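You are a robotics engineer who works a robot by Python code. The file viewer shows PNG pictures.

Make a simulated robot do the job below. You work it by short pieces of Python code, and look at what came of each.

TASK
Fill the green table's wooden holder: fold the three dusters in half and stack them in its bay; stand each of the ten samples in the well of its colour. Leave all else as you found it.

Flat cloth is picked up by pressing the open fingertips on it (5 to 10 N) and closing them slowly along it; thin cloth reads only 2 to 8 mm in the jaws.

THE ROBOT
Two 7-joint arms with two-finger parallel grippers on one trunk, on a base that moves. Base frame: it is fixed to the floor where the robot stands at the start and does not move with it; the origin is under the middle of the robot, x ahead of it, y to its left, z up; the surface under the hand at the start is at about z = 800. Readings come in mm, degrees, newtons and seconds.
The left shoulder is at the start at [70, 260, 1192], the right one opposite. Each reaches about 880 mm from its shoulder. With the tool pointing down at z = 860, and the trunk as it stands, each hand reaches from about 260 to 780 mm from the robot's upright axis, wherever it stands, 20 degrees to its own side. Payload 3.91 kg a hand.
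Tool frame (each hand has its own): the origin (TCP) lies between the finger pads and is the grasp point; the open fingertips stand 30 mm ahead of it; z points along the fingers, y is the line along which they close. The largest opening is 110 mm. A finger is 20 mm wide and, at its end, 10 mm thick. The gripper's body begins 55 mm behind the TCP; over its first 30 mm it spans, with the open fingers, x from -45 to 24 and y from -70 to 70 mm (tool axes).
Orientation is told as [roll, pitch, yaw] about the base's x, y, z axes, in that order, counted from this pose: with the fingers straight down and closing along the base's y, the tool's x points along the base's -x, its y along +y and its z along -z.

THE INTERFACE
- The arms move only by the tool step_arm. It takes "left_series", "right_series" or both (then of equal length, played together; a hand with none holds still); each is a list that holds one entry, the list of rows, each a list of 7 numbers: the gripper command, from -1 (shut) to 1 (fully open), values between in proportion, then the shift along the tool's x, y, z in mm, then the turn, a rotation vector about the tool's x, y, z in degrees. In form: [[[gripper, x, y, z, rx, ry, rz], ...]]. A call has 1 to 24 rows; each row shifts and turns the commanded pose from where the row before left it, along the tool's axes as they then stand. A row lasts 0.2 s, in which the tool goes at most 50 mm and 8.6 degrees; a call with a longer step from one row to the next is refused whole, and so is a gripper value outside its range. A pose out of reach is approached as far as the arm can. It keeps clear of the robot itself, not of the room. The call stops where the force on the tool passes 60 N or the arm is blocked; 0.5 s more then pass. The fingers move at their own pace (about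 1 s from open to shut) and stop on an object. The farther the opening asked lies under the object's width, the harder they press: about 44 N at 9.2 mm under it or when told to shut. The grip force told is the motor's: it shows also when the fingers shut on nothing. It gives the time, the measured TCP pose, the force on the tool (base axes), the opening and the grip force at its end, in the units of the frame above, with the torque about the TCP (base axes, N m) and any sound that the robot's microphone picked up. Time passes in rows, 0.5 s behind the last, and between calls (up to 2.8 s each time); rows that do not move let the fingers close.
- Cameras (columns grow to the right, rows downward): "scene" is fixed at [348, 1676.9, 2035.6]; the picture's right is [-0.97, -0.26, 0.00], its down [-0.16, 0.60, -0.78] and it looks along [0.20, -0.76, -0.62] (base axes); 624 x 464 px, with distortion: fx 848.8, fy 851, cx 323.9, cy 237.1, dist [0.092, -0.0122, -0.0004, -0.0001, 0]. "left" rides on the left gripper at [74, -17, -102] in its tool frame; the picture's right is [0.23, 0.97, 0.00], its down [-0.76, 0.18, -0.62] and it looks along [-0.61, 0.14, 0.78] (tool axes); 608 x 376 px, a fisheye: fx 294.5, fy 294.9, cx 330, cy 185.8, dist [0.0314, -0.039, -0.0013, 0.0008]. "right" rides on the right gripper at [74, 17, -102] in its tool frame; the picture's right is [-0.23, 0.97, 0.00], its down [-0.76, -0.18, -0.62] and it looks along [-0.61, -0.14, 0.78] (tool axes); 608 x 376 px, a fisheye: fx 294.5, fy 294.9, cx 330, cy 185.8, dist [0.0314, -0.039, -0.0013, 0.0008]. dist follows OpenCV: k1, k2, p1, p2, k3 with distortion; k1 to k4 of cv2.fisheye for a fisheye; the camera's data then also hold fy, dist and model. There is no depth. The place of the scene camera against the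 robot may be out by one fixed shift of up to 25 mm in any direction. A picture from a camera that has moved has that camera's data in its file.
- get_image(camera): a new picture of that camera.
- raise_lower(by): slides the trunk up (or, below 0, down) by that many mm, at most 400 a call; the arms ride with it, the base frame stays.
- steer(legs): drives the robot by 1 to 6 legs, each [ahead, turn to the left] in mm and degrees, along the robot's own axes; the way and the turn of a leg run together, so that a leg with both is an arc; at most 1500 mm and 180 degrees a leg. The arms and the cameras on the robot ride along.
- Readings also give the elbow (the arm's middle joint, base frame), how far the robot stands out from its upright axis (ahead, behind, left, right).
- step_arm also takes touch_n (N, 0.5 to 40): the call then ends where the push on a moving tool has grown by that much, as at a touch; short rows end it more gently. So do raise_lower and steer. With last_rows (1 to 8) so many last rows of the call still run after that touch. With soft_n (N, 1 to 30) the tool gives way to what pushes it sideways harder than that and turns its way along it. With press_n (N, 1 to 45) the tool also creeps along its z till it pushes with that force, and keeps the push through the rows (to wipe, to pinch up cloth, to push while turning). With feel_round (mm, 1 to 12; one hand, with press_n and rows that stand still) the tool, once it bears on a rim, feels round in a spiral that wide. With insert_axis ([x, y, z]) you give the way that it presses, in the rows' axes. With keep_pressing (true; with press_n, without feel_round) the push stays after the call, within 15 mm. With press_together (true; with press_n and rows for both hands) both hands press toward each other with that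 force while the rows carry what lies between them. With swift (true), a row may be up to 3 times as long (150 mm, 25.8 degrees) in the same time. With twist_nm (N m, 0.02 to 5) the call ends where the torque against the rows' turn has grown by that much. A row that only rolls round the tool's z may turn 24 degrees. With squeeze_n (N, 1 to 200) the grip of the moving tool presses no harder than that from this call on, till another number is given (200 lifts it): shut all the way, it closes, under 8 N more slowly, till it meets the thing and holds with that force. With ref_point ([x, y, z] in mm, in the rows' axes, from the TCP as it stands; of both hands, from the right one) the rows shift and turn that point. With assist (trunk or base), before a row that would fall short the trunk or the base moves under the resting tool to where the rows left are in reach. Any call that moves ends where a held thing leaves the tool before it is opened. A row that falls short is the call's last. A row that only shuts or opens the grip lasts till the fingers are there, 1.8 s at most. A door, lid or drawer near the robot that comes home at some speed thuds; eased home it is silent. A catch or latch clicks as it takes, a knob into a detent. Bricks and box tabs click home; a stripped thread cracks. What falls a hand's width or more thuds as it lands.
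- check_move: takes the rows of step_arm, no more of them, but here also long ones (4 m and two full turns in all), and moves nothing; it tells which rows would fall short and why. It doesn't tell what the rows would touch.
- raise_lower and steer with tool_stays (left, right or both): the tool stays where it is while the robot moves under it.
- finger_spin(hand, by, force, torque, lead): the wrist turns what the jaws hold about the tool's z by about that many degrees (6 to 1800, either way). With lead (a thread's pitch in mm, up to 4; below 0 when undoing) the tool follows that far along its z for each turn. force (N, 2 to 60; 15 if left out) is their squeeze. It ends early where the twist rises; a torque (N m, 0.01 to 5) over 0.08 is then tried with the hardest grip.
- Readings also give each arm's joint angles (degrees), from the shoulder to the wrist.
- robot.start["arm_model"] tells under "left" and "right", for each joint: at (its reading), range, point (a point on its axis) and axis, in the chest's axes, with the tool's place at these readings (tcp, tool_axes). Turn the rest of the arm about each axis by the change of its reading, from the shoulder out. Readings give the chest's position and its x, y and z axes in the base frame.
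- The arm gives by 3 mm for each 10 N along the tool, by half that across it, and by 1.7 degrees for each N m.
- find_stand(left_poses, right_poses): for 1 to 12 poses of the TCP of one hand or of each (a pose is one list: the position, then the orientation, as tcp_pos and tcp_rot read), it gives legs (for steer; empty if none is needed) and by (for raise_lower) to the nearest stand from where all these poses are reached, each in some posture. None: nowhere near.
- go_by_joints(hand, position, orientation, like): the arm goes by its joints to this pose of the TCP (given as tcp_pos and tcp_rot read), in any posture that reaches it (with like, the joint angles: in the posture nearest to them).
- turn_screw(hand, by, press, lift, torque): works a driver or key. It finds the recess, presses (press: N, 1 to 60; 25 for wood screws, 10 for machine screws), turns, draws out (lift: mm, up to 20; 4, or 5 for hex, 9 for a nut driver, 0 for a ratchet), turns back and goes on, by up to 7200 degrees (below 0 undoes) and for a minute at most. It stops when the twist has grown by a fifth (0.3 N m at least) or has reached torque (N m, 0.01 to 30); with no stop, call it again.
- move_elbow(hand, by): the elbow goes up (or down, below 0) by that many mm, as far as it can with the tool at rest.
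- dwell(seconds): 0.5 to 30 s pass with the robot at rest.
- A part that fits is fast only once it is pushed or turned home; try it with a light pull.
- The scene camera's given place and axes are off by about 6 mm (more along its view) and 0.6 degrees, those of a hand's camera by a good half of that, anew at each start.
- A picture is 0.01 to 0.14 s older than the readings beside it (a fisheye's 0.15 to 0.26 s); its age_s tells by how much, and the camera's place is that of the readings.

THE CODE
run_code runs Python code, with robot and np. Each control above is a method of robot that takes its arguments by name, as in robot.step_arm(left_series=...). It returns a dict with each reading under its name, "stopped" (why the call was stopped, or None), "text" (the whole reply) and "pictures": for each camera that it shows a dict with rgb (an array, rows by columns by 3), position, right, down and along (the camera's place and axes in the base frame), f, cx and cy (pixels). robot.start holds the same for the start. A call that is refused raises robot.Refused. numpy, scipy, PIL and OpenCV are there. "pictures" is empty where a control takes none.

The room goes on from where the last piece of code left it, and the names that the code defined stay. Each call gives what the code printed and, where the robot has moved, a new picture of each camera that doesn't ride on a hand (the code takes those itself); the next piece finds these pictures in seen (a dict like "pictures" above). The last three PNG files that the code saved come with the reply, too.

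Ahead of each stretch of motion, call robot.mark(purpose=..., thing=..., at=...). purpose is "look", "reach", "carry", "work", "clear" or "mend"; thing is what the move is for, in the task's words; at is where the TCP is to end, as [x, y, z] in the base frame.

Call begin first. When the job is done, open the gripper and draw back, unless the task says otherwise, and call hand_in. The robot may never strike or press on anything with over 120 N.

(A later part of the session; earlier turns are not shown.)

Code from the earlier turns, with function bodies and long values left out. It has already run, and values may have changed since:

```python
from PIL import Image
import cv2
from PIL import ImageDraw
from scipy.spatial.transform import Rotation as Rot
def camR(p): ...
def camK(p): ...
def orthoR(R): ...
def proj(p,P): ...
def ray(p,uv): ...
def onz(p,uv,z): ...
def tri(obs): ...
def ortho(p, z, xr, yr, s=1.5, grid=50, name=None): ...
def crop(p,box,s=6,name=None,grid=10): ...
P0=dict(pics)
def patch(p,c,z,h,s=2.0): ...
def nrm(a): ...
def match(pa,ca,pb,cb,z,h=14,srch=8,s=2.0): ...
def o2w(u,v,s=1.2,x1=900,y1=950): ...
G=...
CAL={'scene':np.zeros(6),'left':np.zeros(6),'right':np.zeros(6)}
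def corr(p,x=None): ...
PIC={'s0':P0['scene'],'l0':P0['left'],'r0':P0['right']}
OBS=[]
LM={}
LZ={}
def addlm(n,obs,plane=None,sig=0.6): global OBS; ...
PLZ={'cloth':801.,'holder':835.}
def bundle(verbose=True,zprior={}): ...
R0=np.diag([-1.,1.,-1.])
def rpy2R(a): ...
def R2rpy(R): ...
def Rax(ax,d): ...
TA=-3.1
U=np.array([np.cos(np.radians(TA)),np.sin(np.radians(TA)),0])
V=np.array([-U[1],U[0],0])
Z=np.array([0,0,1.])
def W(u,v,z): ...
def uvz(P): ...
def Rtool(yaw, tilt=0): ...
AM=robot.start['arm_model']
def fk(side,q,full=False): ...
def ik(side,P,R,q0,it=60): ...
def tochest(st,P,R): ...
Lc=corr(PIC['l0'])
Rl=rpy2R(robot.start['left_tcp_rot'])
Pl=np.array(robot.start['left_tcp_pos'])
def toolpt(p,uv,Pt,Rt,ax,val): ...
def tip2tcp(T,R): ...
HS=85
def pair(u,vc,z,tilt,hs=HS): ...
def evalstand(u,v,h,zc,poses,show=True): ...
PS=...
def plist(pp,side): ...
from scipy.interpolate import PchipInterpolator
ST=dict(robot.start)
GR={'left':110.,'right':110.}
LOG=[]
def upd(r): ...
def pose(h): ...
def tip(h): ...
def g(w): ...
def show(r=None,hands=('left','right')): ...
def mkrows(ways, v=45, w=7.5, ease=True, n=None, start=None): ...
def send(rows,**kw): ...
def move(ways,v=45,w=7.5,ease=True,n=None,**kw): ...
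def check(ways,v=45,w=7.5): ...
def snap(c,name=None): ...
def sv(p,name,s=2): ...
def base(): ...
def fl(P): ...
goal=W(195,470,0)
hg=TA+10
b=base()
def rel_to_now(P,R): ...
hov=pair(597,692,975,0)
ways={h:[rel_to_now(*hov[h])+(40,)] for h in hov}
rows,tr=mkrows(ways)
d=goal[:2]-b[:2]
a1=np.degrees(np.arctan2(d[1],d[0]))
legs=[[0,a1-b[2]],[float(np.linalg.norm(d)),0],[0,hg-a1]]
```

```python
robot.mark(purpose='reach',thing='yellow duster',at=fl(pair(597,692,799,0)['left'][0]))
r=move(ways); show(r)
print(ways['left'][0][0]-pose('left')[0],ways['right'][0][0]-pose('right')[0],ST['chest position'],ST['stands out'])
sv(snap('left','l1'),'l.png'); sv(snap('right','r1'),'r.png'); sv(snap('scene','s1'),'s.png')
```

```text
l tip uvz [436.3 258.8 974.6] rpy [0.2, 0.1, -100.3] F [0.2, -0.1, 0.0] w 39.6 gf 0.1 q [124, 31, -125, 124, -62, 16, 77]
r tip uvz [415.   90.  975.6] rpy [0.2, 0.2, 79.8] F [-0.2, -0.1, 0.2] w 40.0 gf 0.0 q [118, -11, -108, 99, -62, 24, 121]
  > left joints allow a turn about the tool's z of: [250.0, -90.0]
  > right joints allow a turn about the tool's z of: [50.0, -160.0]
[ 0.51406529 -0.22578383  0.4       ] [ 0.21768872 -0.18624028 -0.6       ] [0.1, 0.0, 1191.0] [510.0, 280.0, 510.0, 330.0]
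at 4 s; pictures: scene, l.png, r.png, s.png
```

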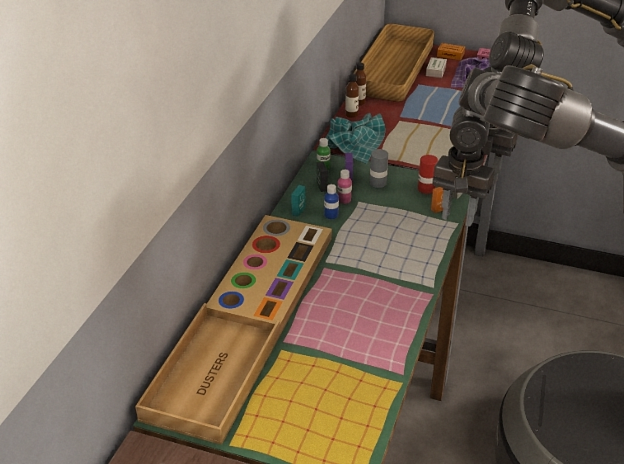

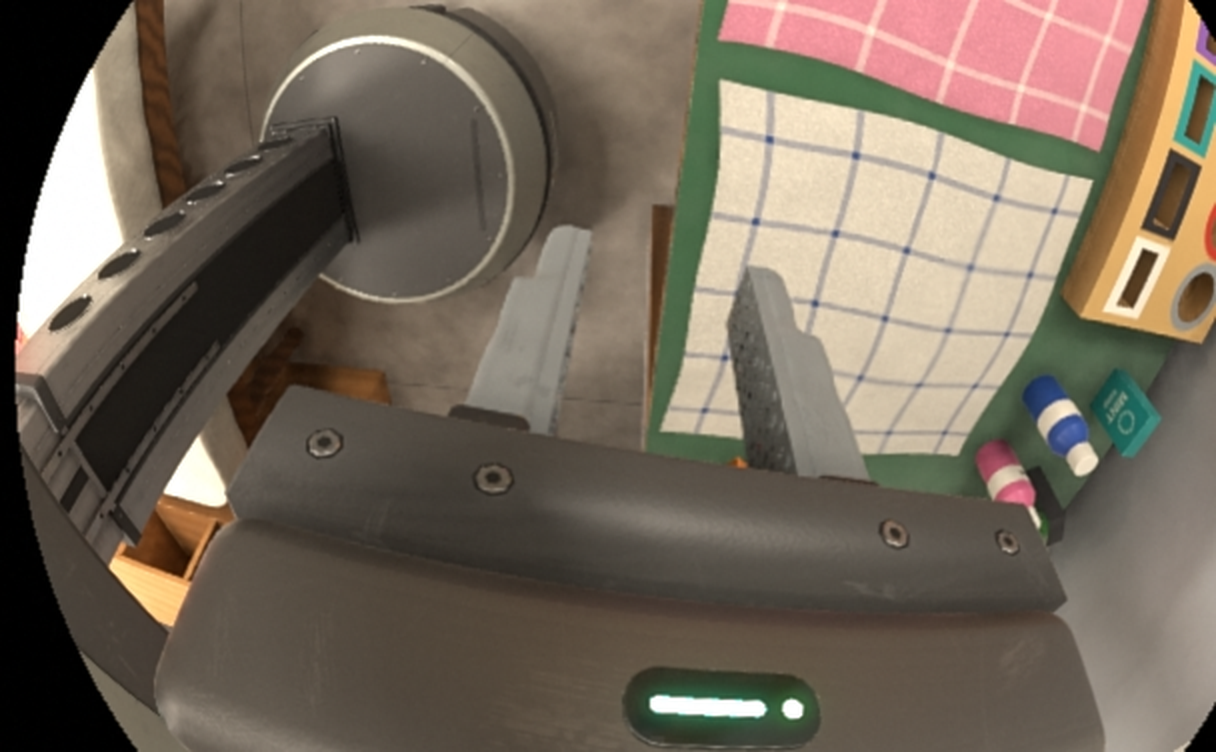

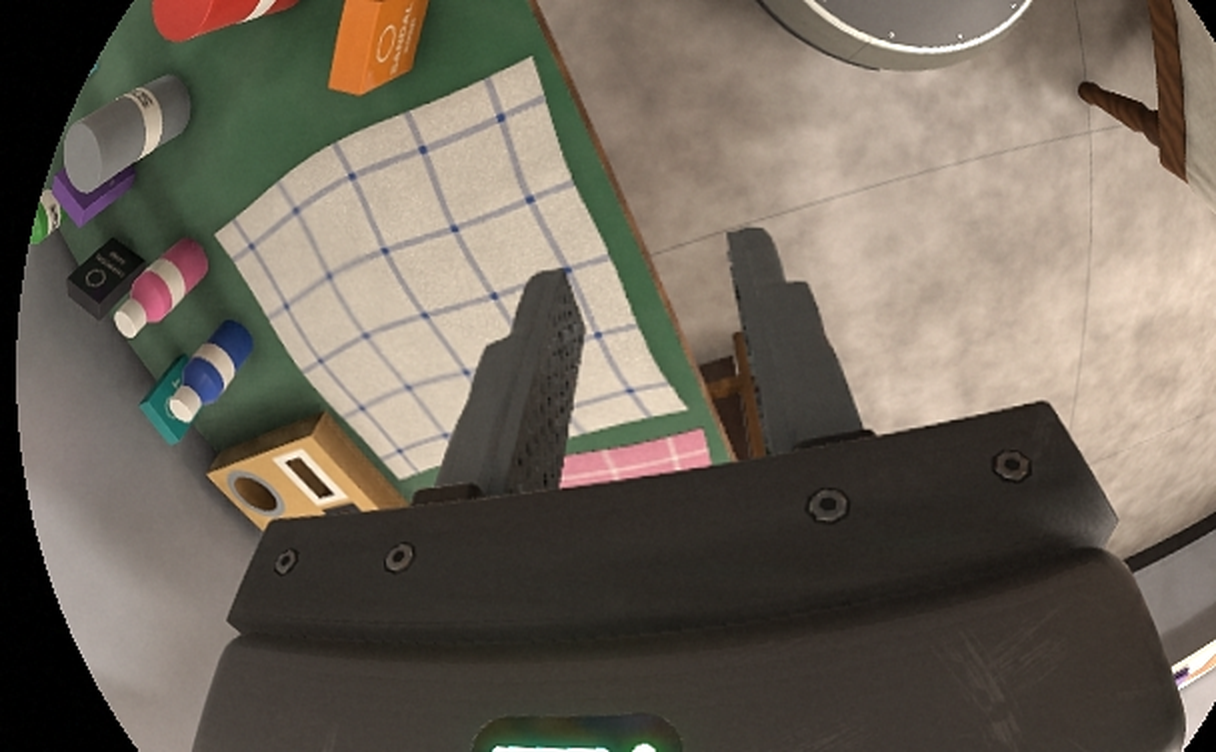

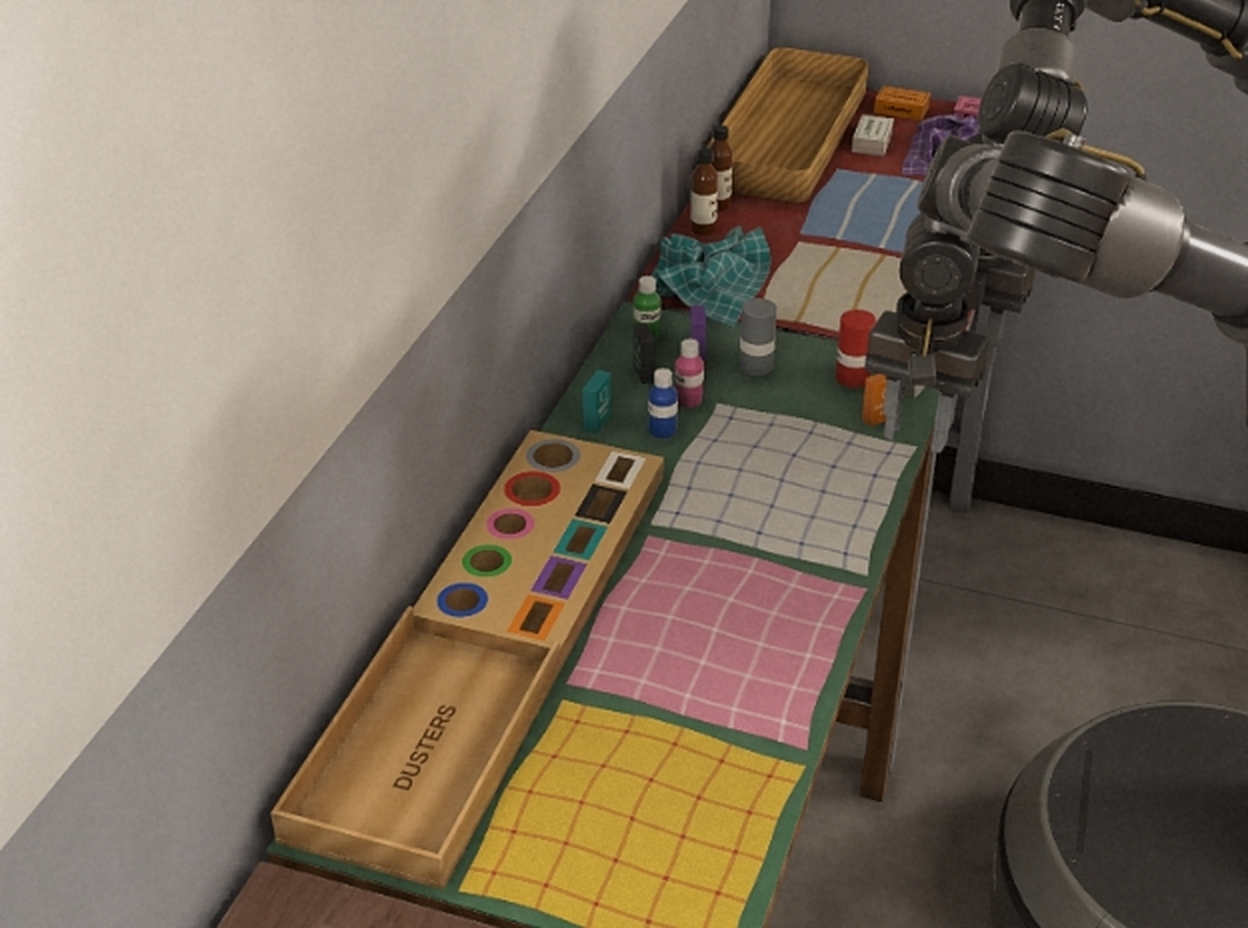

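```python
print('leg behind',onz(corr(PIC['r1']),(543,45),0))
MASK={}
def cp(k):
    p=PIC[k]; return corr(p,CAL[p['cam']]+p.get('dx',0))
def automatch(k,names,ref=None,h=11,srch=5,qmin=0.85,sig=0.3,verbose=True):
    global OBS
    n_ok=[]
    for n in names:
        refs=[o for o in OBS if o[0]==n and o[1]!=k]
        if ref: refs=[o for o in refs if o[1] in ref] or refs
        if not refs: continue
        refs.sort(key=lambda o:np.linalg.norm(PIC[o[1]]['position']-LM[n])/PIC[o[1]]['f'])
        o=refs[0]; z=LM[n][2]; pa=cp(o[1]); ca=onz(pa,o[2],z); pb=cp(k)
        uv=proj(pb,LM[n])
        if not(3<uv[0]<pb['rgb'].shape[1]-3 and 3<uv[1]<pb['rgb'].shape[0]-3): continue
        c,q=match(pa,ca,pb,LM[n],z,h,srch)
        if c is not None and q>qmin:
            OBS=[x for x in OBS if not(x[0]==n and x[1]==k)]; OBS.append((n,k,proj(pb,c),sig)); n_ok.append(n)
    if verbose: print(k,len(n_ok),n_ok)
for k,gg in G.items():
    for i,row in enumerate(gg):
        for j,(u,v) in enumerate(row):
            n=f'{k}{i}{j}'
            if n not in LM:
                uv=proj(P0['scene'],np.r_[o2w(u,v),800]); LM[n]=onz(cp('s0'),uv,PLZ['cloth']); LZ[n]='cloth'; OBS.append((n,'s0',uv,0.25))
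cl=[n for n in LM if n[0] in 'YPW']; wl=[n for n in LM if n.startswith('w_')]
automatch('l1',cl); automatch('r1',cl)
bundle()
robot.mark(purpose='reach',thing='yellow duster',at=fl(pair(597,692,799,0)['left'][0]))
r=upd(robot.steer(legs=[[float(a),float(b_)] for a,b_ in legs])); show(r); print(base(),goal,hg,ST['stands out'])
sv(snap('left','l2'),'l.png'); sv(snap('right','r2'),'r.png')
```

```text
leg behind [-407.00092675  460.89551404    0.        ]
l1 25 ['P03', 'P04', 'P14', 'P24', 'P34', 'W00', 'W01', 'W03', 'W04', 'W10', 'W11', 'W12', 'W13', 'W14', 'W20', 'W21', 'W22', 'W23', 'W30', 'W31', 'W32', 'W02', 'W40', 'W41', 'W44']
r1 18 ['W01', 'W03', 'W04', 'W11', 'W12', 'W13', 'W14', 'W22', 'W23', 'W24', 'W32', 'P44', 'W02', 'W33', 'W34', 'W40', 'W43', 'W44']
{'scene': [0.75, 5.94, 11.92, 0.5, -0.09, -0.65], 'left': [0.61, -0.11, -4.4, -0.23, -0.11, -0.07], 'right': [1.54, -1.0, 1.59, 0.07, -0.19, 0.31]} {'cloth': np.float64(800.5), 'holder': np.float64(827.8)}
s0 84 rms 0.2 worst w_black 0.77 []
l0 72 rms 0.16 worst w_orange 0.57 [ 0.03  0.03 -0.11  0.01 -0.05  0.06]
r0 8 rms 0.12 worst pinktop 0.26 [ 0.07  0.05  0.11 -0.01 -0.   -0.  ]
l1 25 rms 0.07 worst P04 0.13 [ 0.   -0.04 -0.02 -0.03  0.04 -0.06]
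r1 18 rms 0.07 worst W32 0.14 [ 0.02 -0.11 -0.05  0.02 -0.02  0.03]
l tip uvz [607.5 757.3 974.5] rpy [0.0, 0.0, -94.8] F [0.1, -0.2, -0.3] w 39.6 gf 0.0 q [124, 31, -124, 123, -62, 16, 77]
r tip uvz [602.  586.7 975.1] rpy [0.2, 0.2, 85.2] F [-0.2, 0.0, 0.0] w 40.0 gf 0.0 q [118, -11, -108, 99, -62, 24, 121]
[220.3 444.3   5.8] [220.13169282 458.76686652   0.        ] 6.9 [510.0, 280.0, 510.0, 330.0]
at 12 s; pictures: scene, l.png, r.png
```

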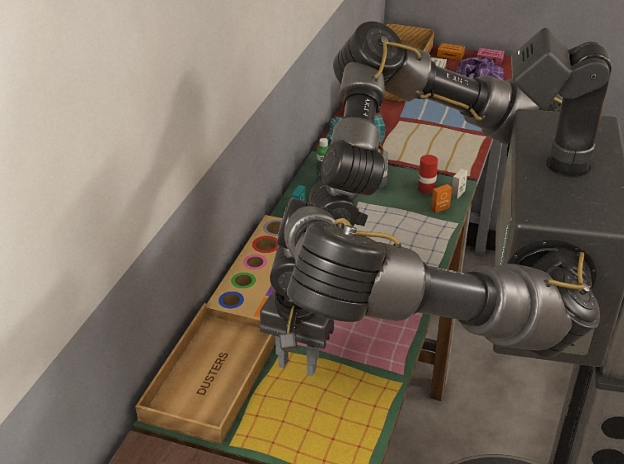

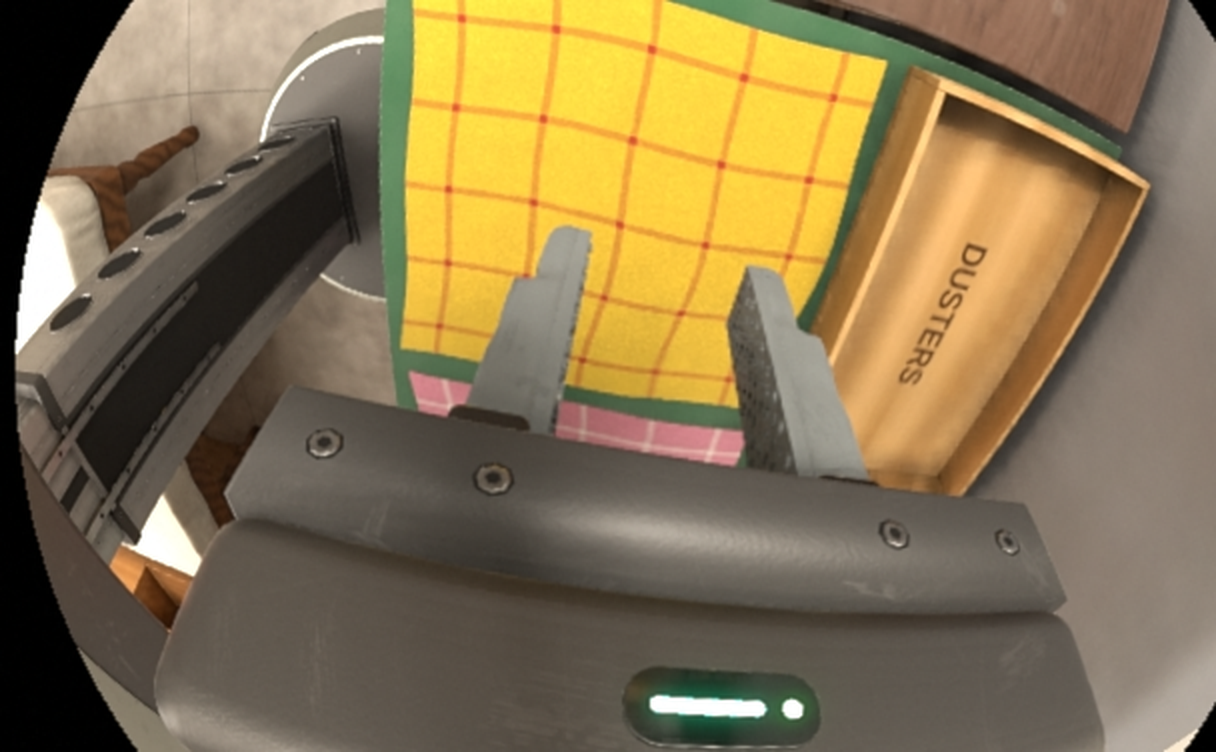

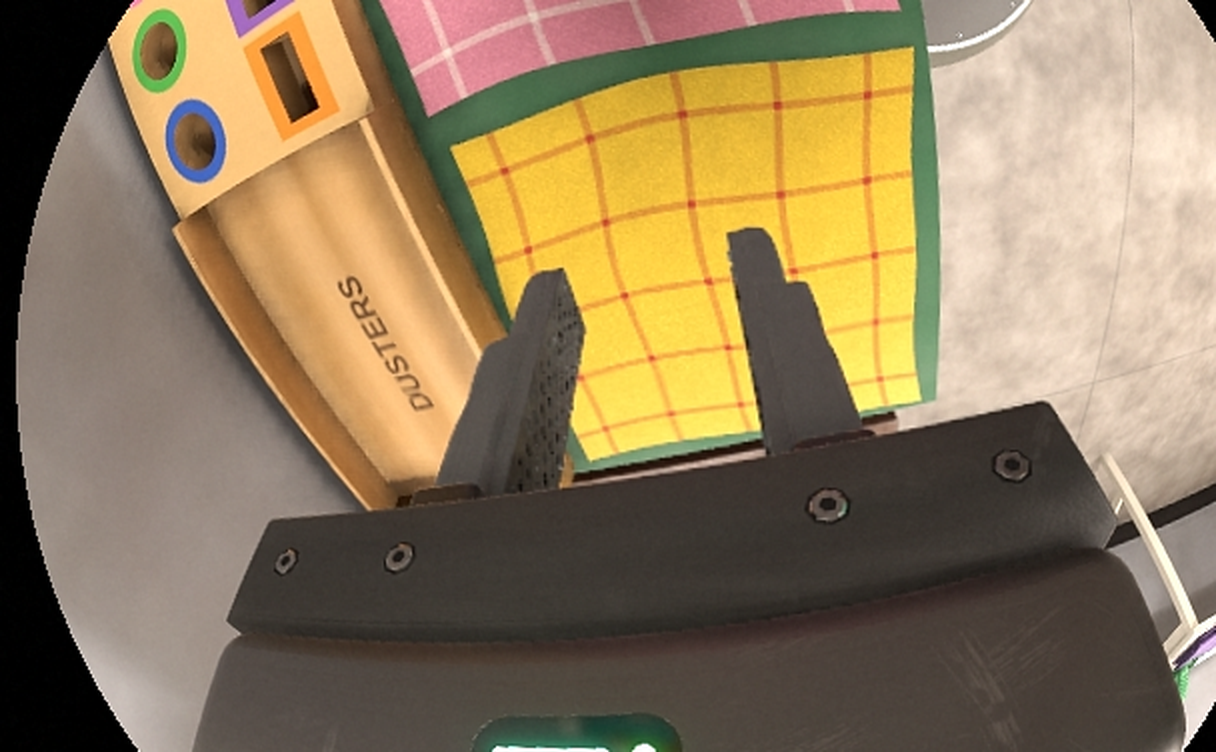

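```python
automatch('l2',cl,srch=8,qmin=0.8); automatch('r2',cl+wl,srch=8,qmin=0.8)
for k in ['l2','r2']:
    e=np.array([onz(cp(k),o[2],LM[o[0]][2])-LM[o[0]] for o in OBS if o[1]==k]); print(k,e.mean(0).round(2),e.std(0).round(2))
bundle()
def orthoT(p,z,ur,vr,s=2,grid=25,name=None):
    Wd=int((vr[1]-vr[0])*s); H=int((ur[1]-ur[0])*s)
    VV,UU=np.meshgrid(vr[1]-(np.arange(Wd)+.5)/s,ur[1]-(np.arange(H)+.5)/s)
    uv=proj(p,UU[...,None]*U+VV[...,None]*V+z*Z).astype(np.float32)
    im=Image.fromarray(cv2.remap(p['rgb'],uv[...,0],uv[...,1],cv2.INTER_CUBIC))
    if grid:
        d=ImageDraw.Draw(im,'RGBA')
        for x in range(int(np.ceil(ur[0]/grid))*grid,int(ur[1])+1,grid):
            y=(ur[1]-x)*s; d.line([(0,y),(Wd,y)],fill=(0,255,255,60)); d.text((2,y),str(x),fill=(255,255,0))
        for x in range(int(np.ceil(vr[0]/grid))*grid,int(vr[1])+1,grid):
            y=(vr[1]-x)*s; d.line([(y,0),(y,H)],fill=(0,255,255,60)); d.text((y+2,2),str(x),fill=(255,255,0))
    if name: im.save(name)
    return im
def hcat(ims,name=None,vert=False):
    if vert:
        o=Image.new('RGB',(max(i.width for i in ims),sum(i.height for i in ims))); y=0
        for i in ims: o.paste(i,(0,y)); y+=i.height
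    else:
        o=Image.new('RGB',(sum(i.width for i in ims),max(i.height for i in ims))); x=0
        for i in ims: o.paste(i,(x,0)); x+=i.width
    if name: o.save(name)
    return o
hcat([orthoT(cp(k),840.5,(700,930),(490,850),2) for k in ['l2','r2']],'o1.png')
hcat([orthoT(cp(k),PLZ['cloth'],(450,750),(540,840),2.4) for k in ['l2','r2']],'o2.png')
for k in 'Y':
    for j in range(5): print(k,j,[uvz(LM[f'{k}{i}{j}'])[:2].round(1).tolist() for i in range(5)])
X,e=tri([(cp('l2'),(486,126)),(cp('r2'),(176,141))]); print('text',uvz(X),e)
```

```text
l2 19 ['Y00', 'Y01', 'Y02', 'Y10', 'Y11', 'Y12', 'Y13', 'Y14', 'Y20', 'Y21', 'Y22', 'Y23', 'Y31', 'Y32', 'Y41', 'Y42', 'Y43', 'Y44', 'P00']
r2 20 ['Y00', 'Y03', 'Y04', 'Y10', 'Y11', 'Y12', 'Y13', 'Y14', 'Y20', 'Y21', 'Y22', 'Y23', 'Y24', 'Y33', 'Y34', 'Y41', 'Y42', 'Y43', 'Y44', 'P00']
l2 [0.33 2.61 0.  ] [0.19 0.41 0.  ]
r2 [-0.18 -0.15  0.  ] [0.43 0.52 0.  ]
{'scene': [-0.6, 5.51, 7.22, 0.47, -0.08, -0.7], 'left': [0.77, -0.01, -4.33, -0.24, -0.11, -0.06], 'right': [1.19, -1.08, 1.73, -0.03, -0.15, 0.23]} {'cloth': np.float64(799.7), 'holder': np.float64(826.9)}
s0 84 rms 0.21 worst w_black 0.76 []
l0 72 rms 0.16 worst w_orange 0.56 [ 0.15  0.03 -0.03 -0.   -0.03  0.03]
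r0 8 rms 0.13 worst pinktop 0.28 [ 0.04  0.13  0.22 -0.02 -0.02  0.01]
l1 25 rms 0.07 worst P04 0.12 [-0.04 -0.37 -0.22  0.01  0.06 -0.11]
r1 18 rms 0.07 worst W32 0.14 [ 0.08 -0.51 -0.07  0.08 -0.02  0.06]
l2 19 rms 0.08 worst Y02 0.18 [-0.06  0.33  0.12 -0.03 -0.04  0.05]
r2 20 rms 0.2 worst Y20 0.76 [-0.05  0.26 -0.08 -0.06  0.03 -0.05]
Y 0 [[695.6, 790.7], [646.1, 787.2], [596.8, 792.2], [547.2, 795.7], [497.9, 796.5]]
Y 1 [[696.6, 740.3], [646.8, 736.7], [596.7, 741.1], [547.1, 745.2], [498.6, 746.1]]
Y 2 [[700.0, 690.3], [650.1, 686.3], [598.2, 689.8], [547.8, 695.7], [496.7, 697.1]]
Y 3 [[694.9, 640.8], [644.9, 637.2], [596.5, 638.9], [546.8, 645.5], [496.7, 647.2]]
Y 4 [[689.7, 591.7], [638.8, 588.1], [588.8, 589.6], [539.2, 595.4], [490.5, 598.1]]
text [918.61900327 675.83094632 664.15273419] [1.5739049671354812, 1.5739049671355265]
at 12 s; pictures: o1.png, o2.png
```

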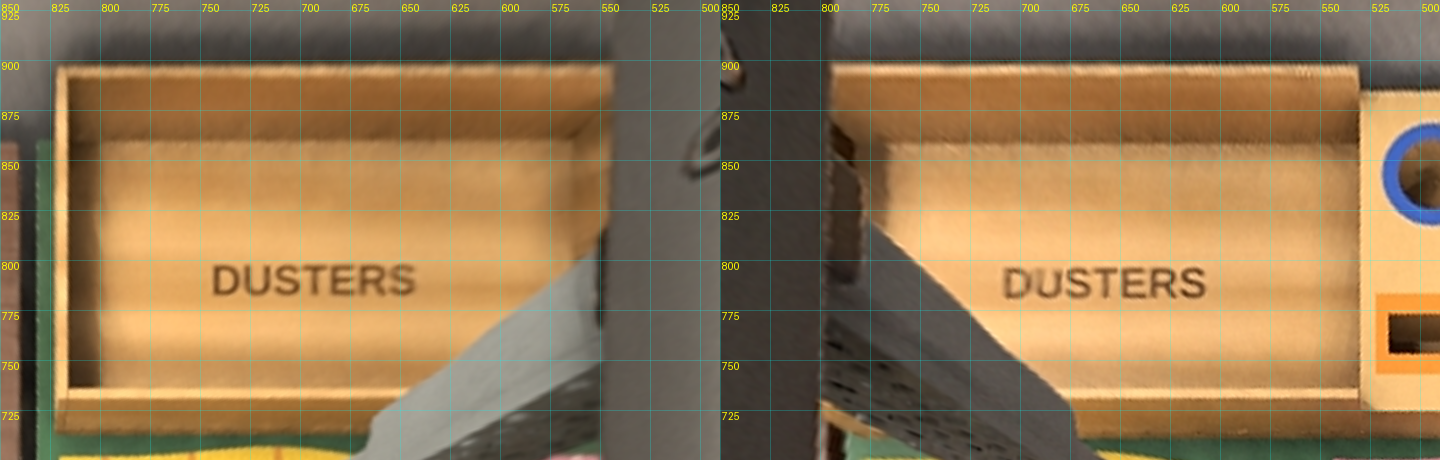

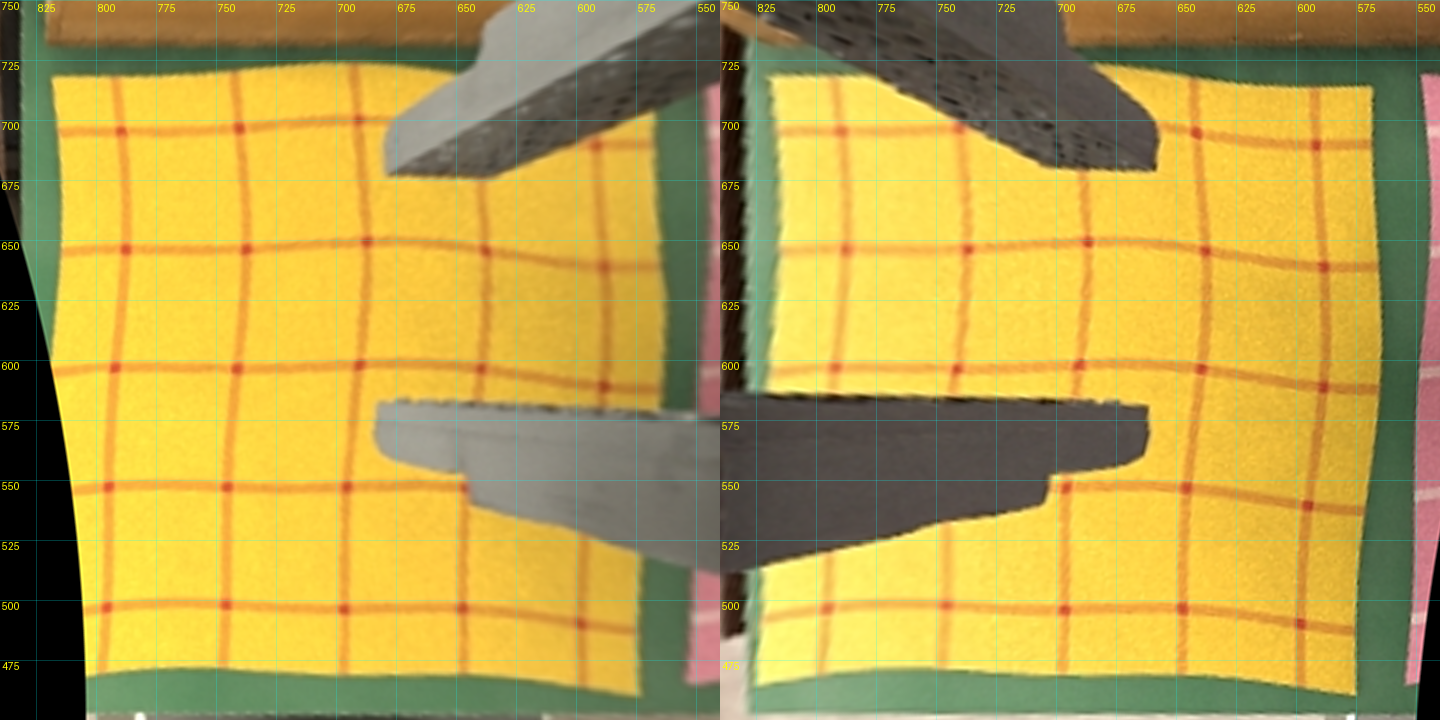

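```python
def pp2(pl,pr,z,tilt=0,w=None):
    RL=Rtool(-90,tilt); RR=Rtool(90,tilt)
    return {'left':(tip2tcp(W(pl[0],pl[1],z),RL),RL,w),'right':(tip2tcp(W(pr[0],pr[1],z),RR),RR,w)}
def seq(*ps): return {h:[p[h] for p in ps] for h in ps[0]}
def pinch(w0=40):
    rows=[[g(w0),0,0,0,0,0,0]]*4+[[g(w),0,0,0,0,0,0] for w in np.arange(w0-5,4,-5)]+[[-1,0,0,0,0,0,0]]*2
    return send({'left':rows,'right':rows},press_n=7)
pl,pr=(596,776),(590.7,606)
robot.mark(purpose='reach',thing='yellow duster',at=fl(pp2(pl,pr,800)['left'][0]))
r=move(seq(pp2(pl,pr,835),pp2(pl,pr,803)),v=[45,20]); show(r)
r=pinch(); show(r)
sv(snap('left'),'l.png'); sv(snap('right'),'r.png')
```

```text
l tip uvz [596.1 776.1 802.7] rpy [-0.1, 0.2, -93.2] F [0.1, -0.4, 0.5] w 39.6 gf 0.1 q [98, 34, -125, 117, -60, -7, 70]
r tip uvz [590.4 606.  802.8] rpy [0.0, -0.2, 86.8] F [0.2, 0.0, 0.2] w 40.0 gf 0.1 q [96, -18, -119, 90, -58, 6, 116]
  > left joints allow a turn about the tool's z of: [240.0, -100.0]
  > right joints allow a turn about the tool's z of: [60.0, -290.0]
l tip uvz [595.2 775.5 800.9] rpy [0.1, 0.3, -93.1] F [-0.9, 0.9, 7.2] w 2.2 gf 26.8 q [98, 34, -125, 117, -60, -8, 71]
r tip uvz [590.  606.2 801.5] rpy [-0.2, -0.2, 86.9] F [-1.2, 0.8, 7.5] w 2.2 gf 44.5 q [96, -18, -119, 89, -59, 6, 116]
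  > left joints allow a turn about the tool's z of: [240.0, -100.0]
  > right joints allow a turn about the tool's z of: [60.0, -290.0]
at 17 s; pictures: scene, l.png, r.png
```

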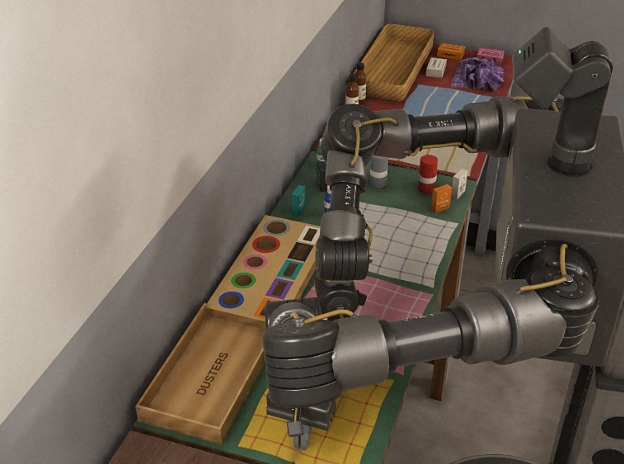

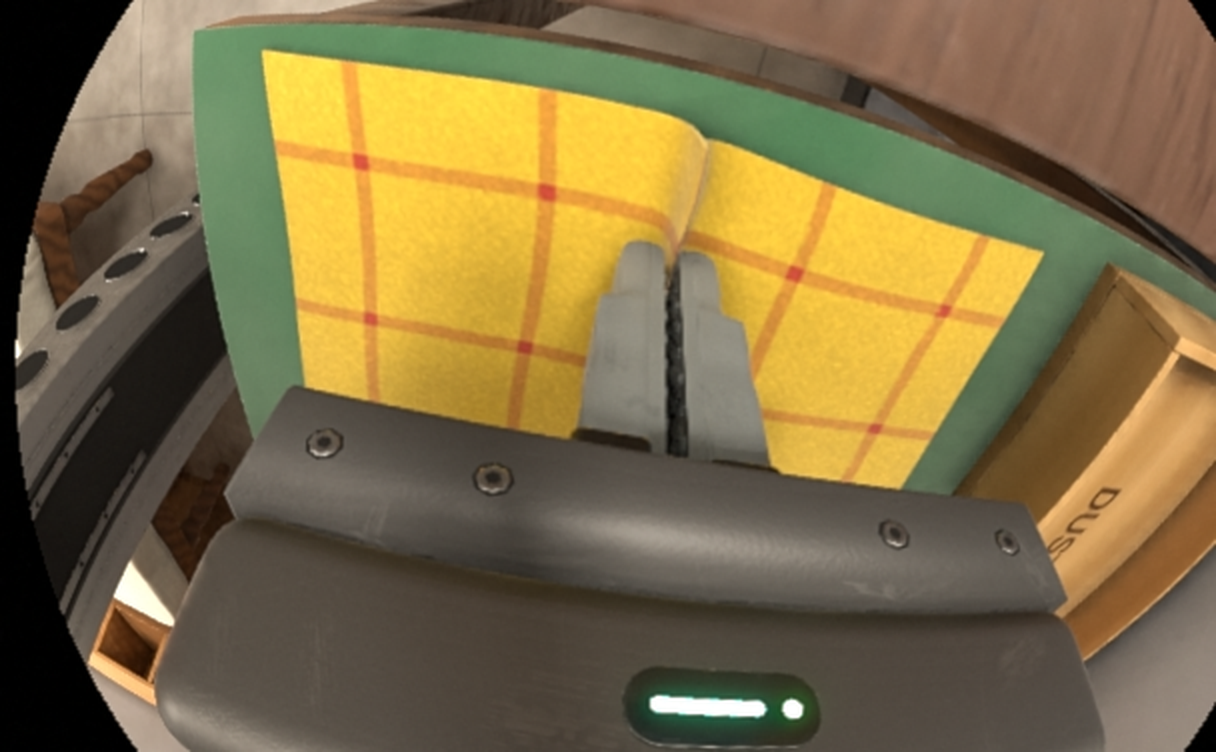

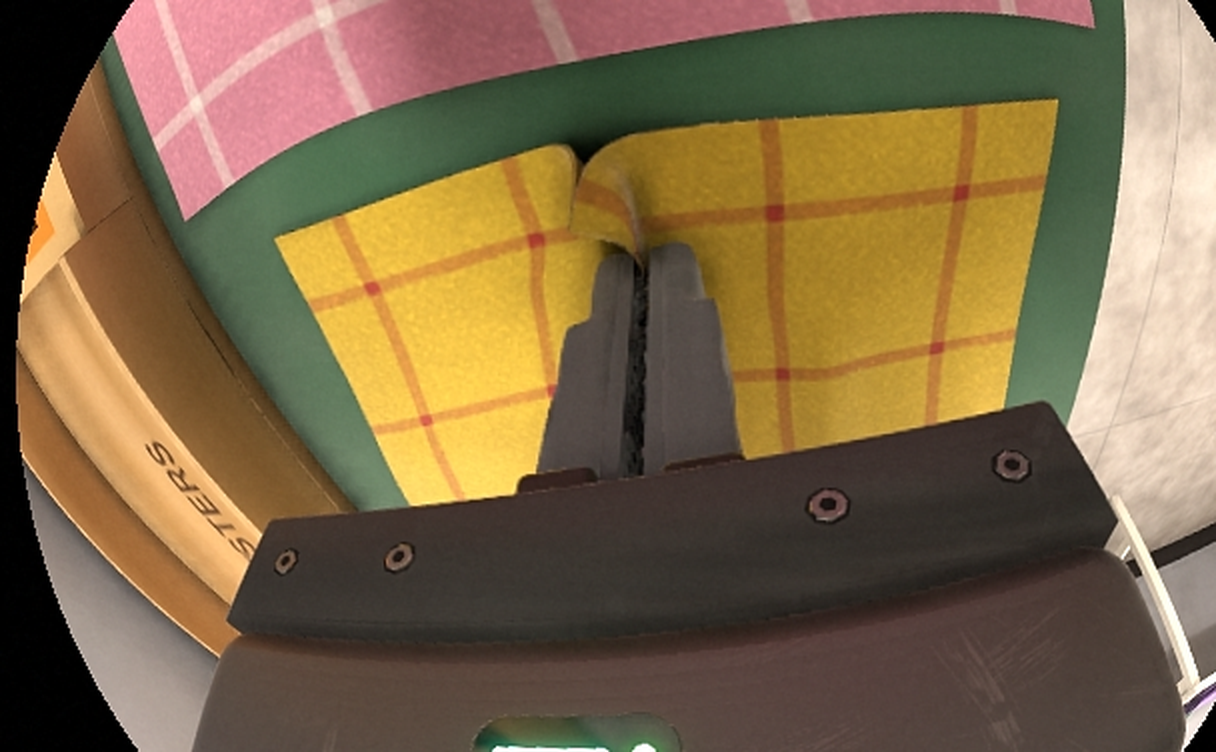

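```python
VB=672.5
def pb(u,z,tilt,vc=VB,w=None,hs=85): return pp2((u,vc+hs),(u,vc-hs),z,tilt,w)
robot.mark(purpose='work',thing='yellow duster: fold in half',at=fl(pb(600,930,0,691)['left'][0]))
ways=seq(pp2(pl,pr,860),pb(600,930,0,690),pb(670,975,5,685),pb(760,978,15,677),pb(835,965,27))
check(ways,v=[22,25,30,30,25])
r=move(ways,v=[22,25,30,30,25]); show(r)
sv(snap('left'),'l.png'); sv(snap('right'),'r.png'); p=snap('scene'); crop(p,(110,230,370,464),4,'s.png')
```

```text
15 rows; every row is in reach
l tip uvz [836.  757.6 962.9] rpy [26.8, -0.3, -93.3] F [-0.2, -1.4, 0.0] w 2.2 gf 27.2 q [110, 26, -119, 91, -55, -5, 57]
r tip uvz [836.7 587.7 962.1] rpy [-26.7, 0.1, 87.0] F [0.3, 1.0, 0.6] w 2.2 gf 43.5 q [111, -14, -123, 69, -62, 6, 94]
  > left joints allow a turn about the tool's z of: [240.0, -120.0]
  > right joints allow a turn about the tool's z of: [90.0, -90.0]
at 22 s; pictures: scene, l.png, r.png, s.png
```

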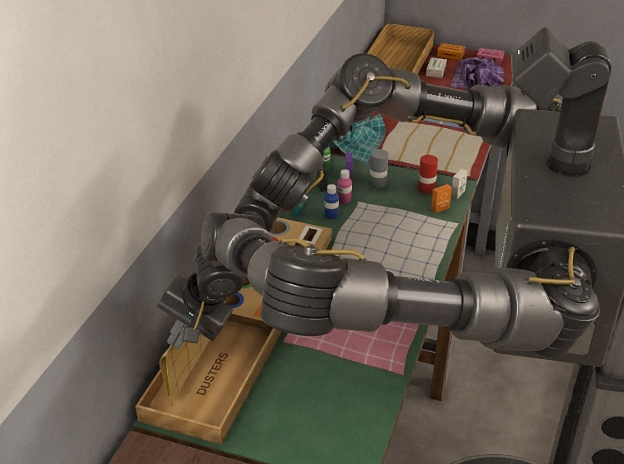

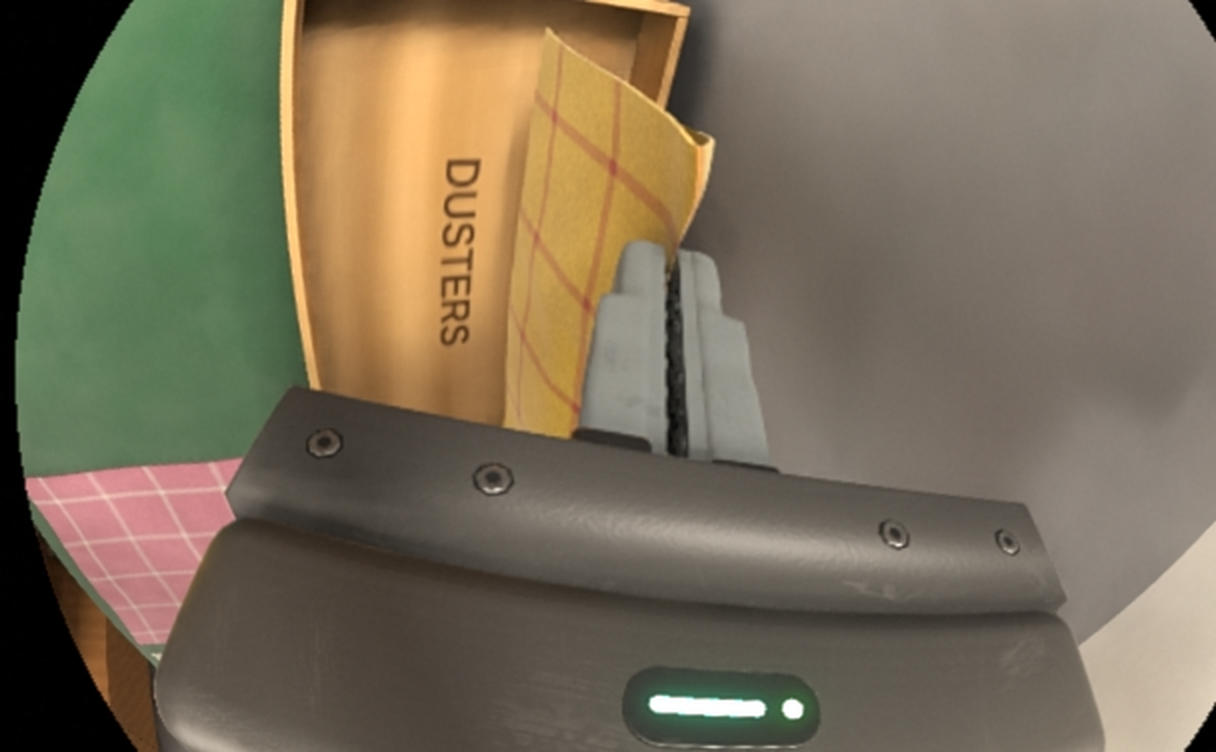

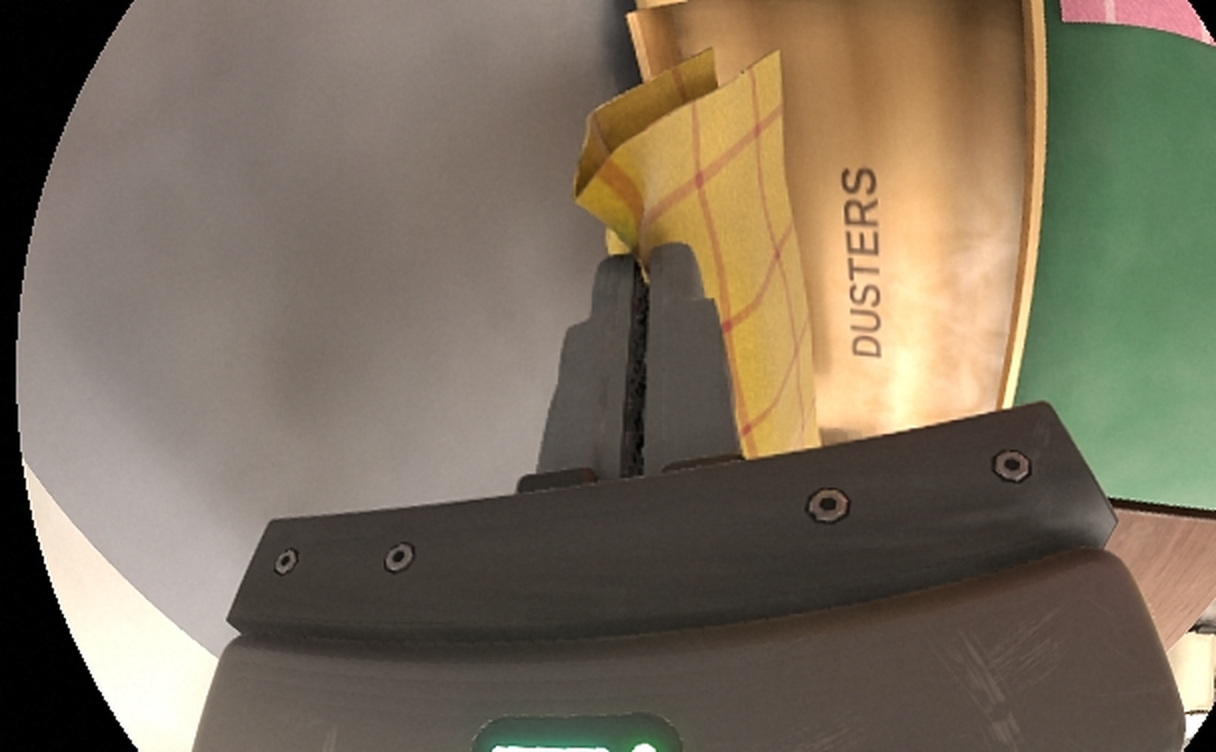

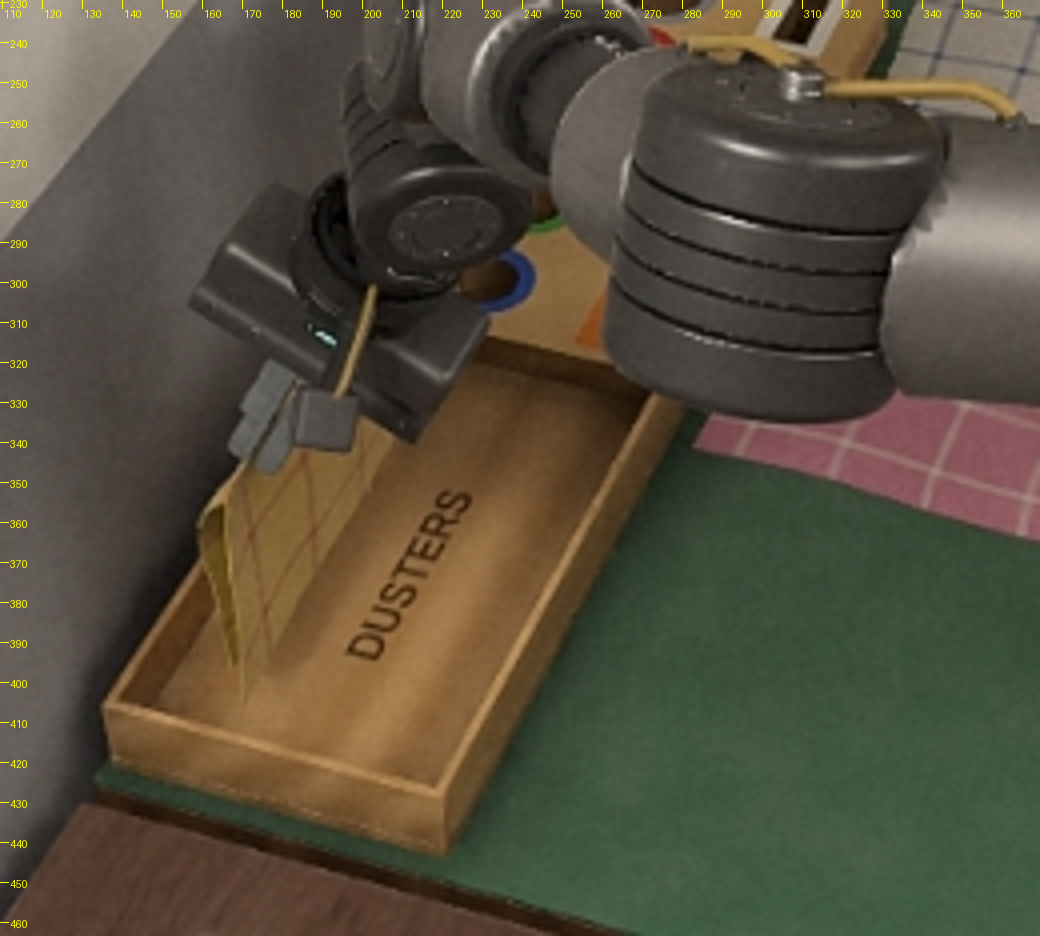

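```python
pL=snap('left','l3'); pR=snap('right','r3'); pS=snap('scene')
X,e=tri([(corr(pS),(170.3,405)),(corr(pL),(274,14))]); print('hem near left',uvz(X).round(1),e)
X,e=tri([(corr(pS),(165,355)),(corr(pL),(354,68))]); print('fold left',uvz(X).round(1),e)
# floor by the text
best=[]
for z in np.arange(800,812,1.):
    a=patch(corr(pL),W(815,672,z),z,35)[0]; b_=patch(corr(pR),W(815,672,z),z,35)[0]
    a=a[50:95].mean(2); b_=b_[50:95].mean(2); best.append((z,round(np.corrcoef(a.ravel(),b_.ravel())[0,1],2)))
print(best)
# wall paint line
def lineplane(p,uvs):
    D=ray(p,uvs); D2=np.c_[D@U,D[:,2]]; o=uvz(p['position'])[[0,2]]; d=(D2/np.linalg.norm(D2,axis=1)[:,None]); return o,d
def edge_pts(p,rows,c0,c1):
    im=p['rgb'].astype(float).mean(2); out=[]
    for v,(a,b_) in zip(rows,zip(c0,c1)):
        s=cv2.GaussianBlur(im,(0,0),1)[v,a:b_]; i=np.abs(np.diff(s)).argmax(); out.append((a+i+.5,v))
    return out
es=edge_pts(PIC['s1'],[100,200,300],[230,150,70],[290,210,130]); el=edge_pts(pL,[280,295,310],[570,555,545],[600,590,575]); er=edge_pts(pR,[270,290,305],[30,45,60],[70,90,105])
print(es,el,er)
o1,d1=lineplane(corr(pS),es); o2,d2=lineplane(corr(pL),el); o3,d3=lineplane(corr(pR),er); print(d1,d2,d3)
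for o,d in((o2,d2),(o3,d3)):
    t=np.linalg.solve(np.c_[d1.mean(0),-d.mean(0)],o-o1); print('wall u,z',o1+t[0]*d1.mean(0))
```

```text
hem near left [834.9 802.7 845.4] [0.30902964881986167, 0.3090296488198307]
fold left [831.7 802.5 973.5] [0.3774616799330658, 0.3774616799330954]
[(np.float64(800.0), np.float64(0.31)), (np.float64(801.0), np.float64(0.25)), (np.float64(802.0), np.float64(0.2)), (np.float64(803.0), np.float64(0.19)), (np.float64(804.0), np.float64(0.27)), (np.float64(805.0), np.float64(0.48)), (np.float64(806.0), np.float64(0.76)), (np.float64(807.0), np.float64(0.94)), (np.float64(808.0), np.float64(0.88)), (np.float64(809.0), np.float64(0.62)), (np.float64(810.0), np.float64(0.36)), (np.float64(811.0), np.float64(0.22))]
[(np.float64(263.5), 100), (np.float64(182.5), 200), (np.float64(101.5), 300)] [(np.float64(589.5), 280), (np.float64(573.5), 295), (np.float64(556.5), 310)] [(np.float64(44.5), 270), (np.float64(63.5), 290), (np.float64(79.5), 305)]
[[ 0.57734556 -0.81649991]
 [ 0.57799741 -0.8160386 ]
 [ 0.57783272 -0.81615522]] [[0.98883381 0.14902248]
 [0.9888697  0.14878411]
 [0.98873285 0.14969086]] [[0.98197823 0.18899407]
 [0.98176828 0.1900817 ]
 [0.98166643 0.19060698]]
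wall u,z [ 914.61579778 1099.20846663]
wall u,z [ 914.05919058 1099.99486155]
at 23 s; pictures: none, as the robot has not moved
```

```python
def layways(dz=0,vc=VB):
    return [pb(858,944+dz,28,vc),pb(872,929+dz,28,vc),pb(858,915+dz,27,vc),pb(833,890+dz,25,vc),pb(803,856+dz,22,vc),pb(780,829+dz,19,vc),pb(772,820+dz,18,vc)]
robot.mark(purpose='carry',thing='yellow duster into the bay',at=fl(pb(772,820,18)['left'][0]))
ways=seq(*layways())
check(ways,v=13)
r=move(ways,v=13); show(r)
sv(snap('left'),'l.png'); sv(snap('right'),'r.png'); p=snap('scene'); crop(p,(110,230,370,464),4,'s.png')
```

```text
16 rows; every row is in reach
l tip uvz [772.1 757.9 818.8] rpy [18.2, -0.2, -93.1] F [-0.2, -1.9, 0.4] w 2.2 gf 27.0 q [97, 26, -123, 94, -50, -11, 58]
r tip uvz [772.3 587.6 819.7] rpy [-18.3, -0.2, 86.8] F [0.2, 1.5, 1.0] w 2.2 gf 44.3 q [92, -13, -116, 69, -67, -7, 92]
  > left joints allow a turn about the tool's z of: [240.0, -120.0]
  > right joints allow a turn about the tool's z of: [90.0, -130.0]
at 26 s; pictures: scene, l.png, r.png, s.png
```

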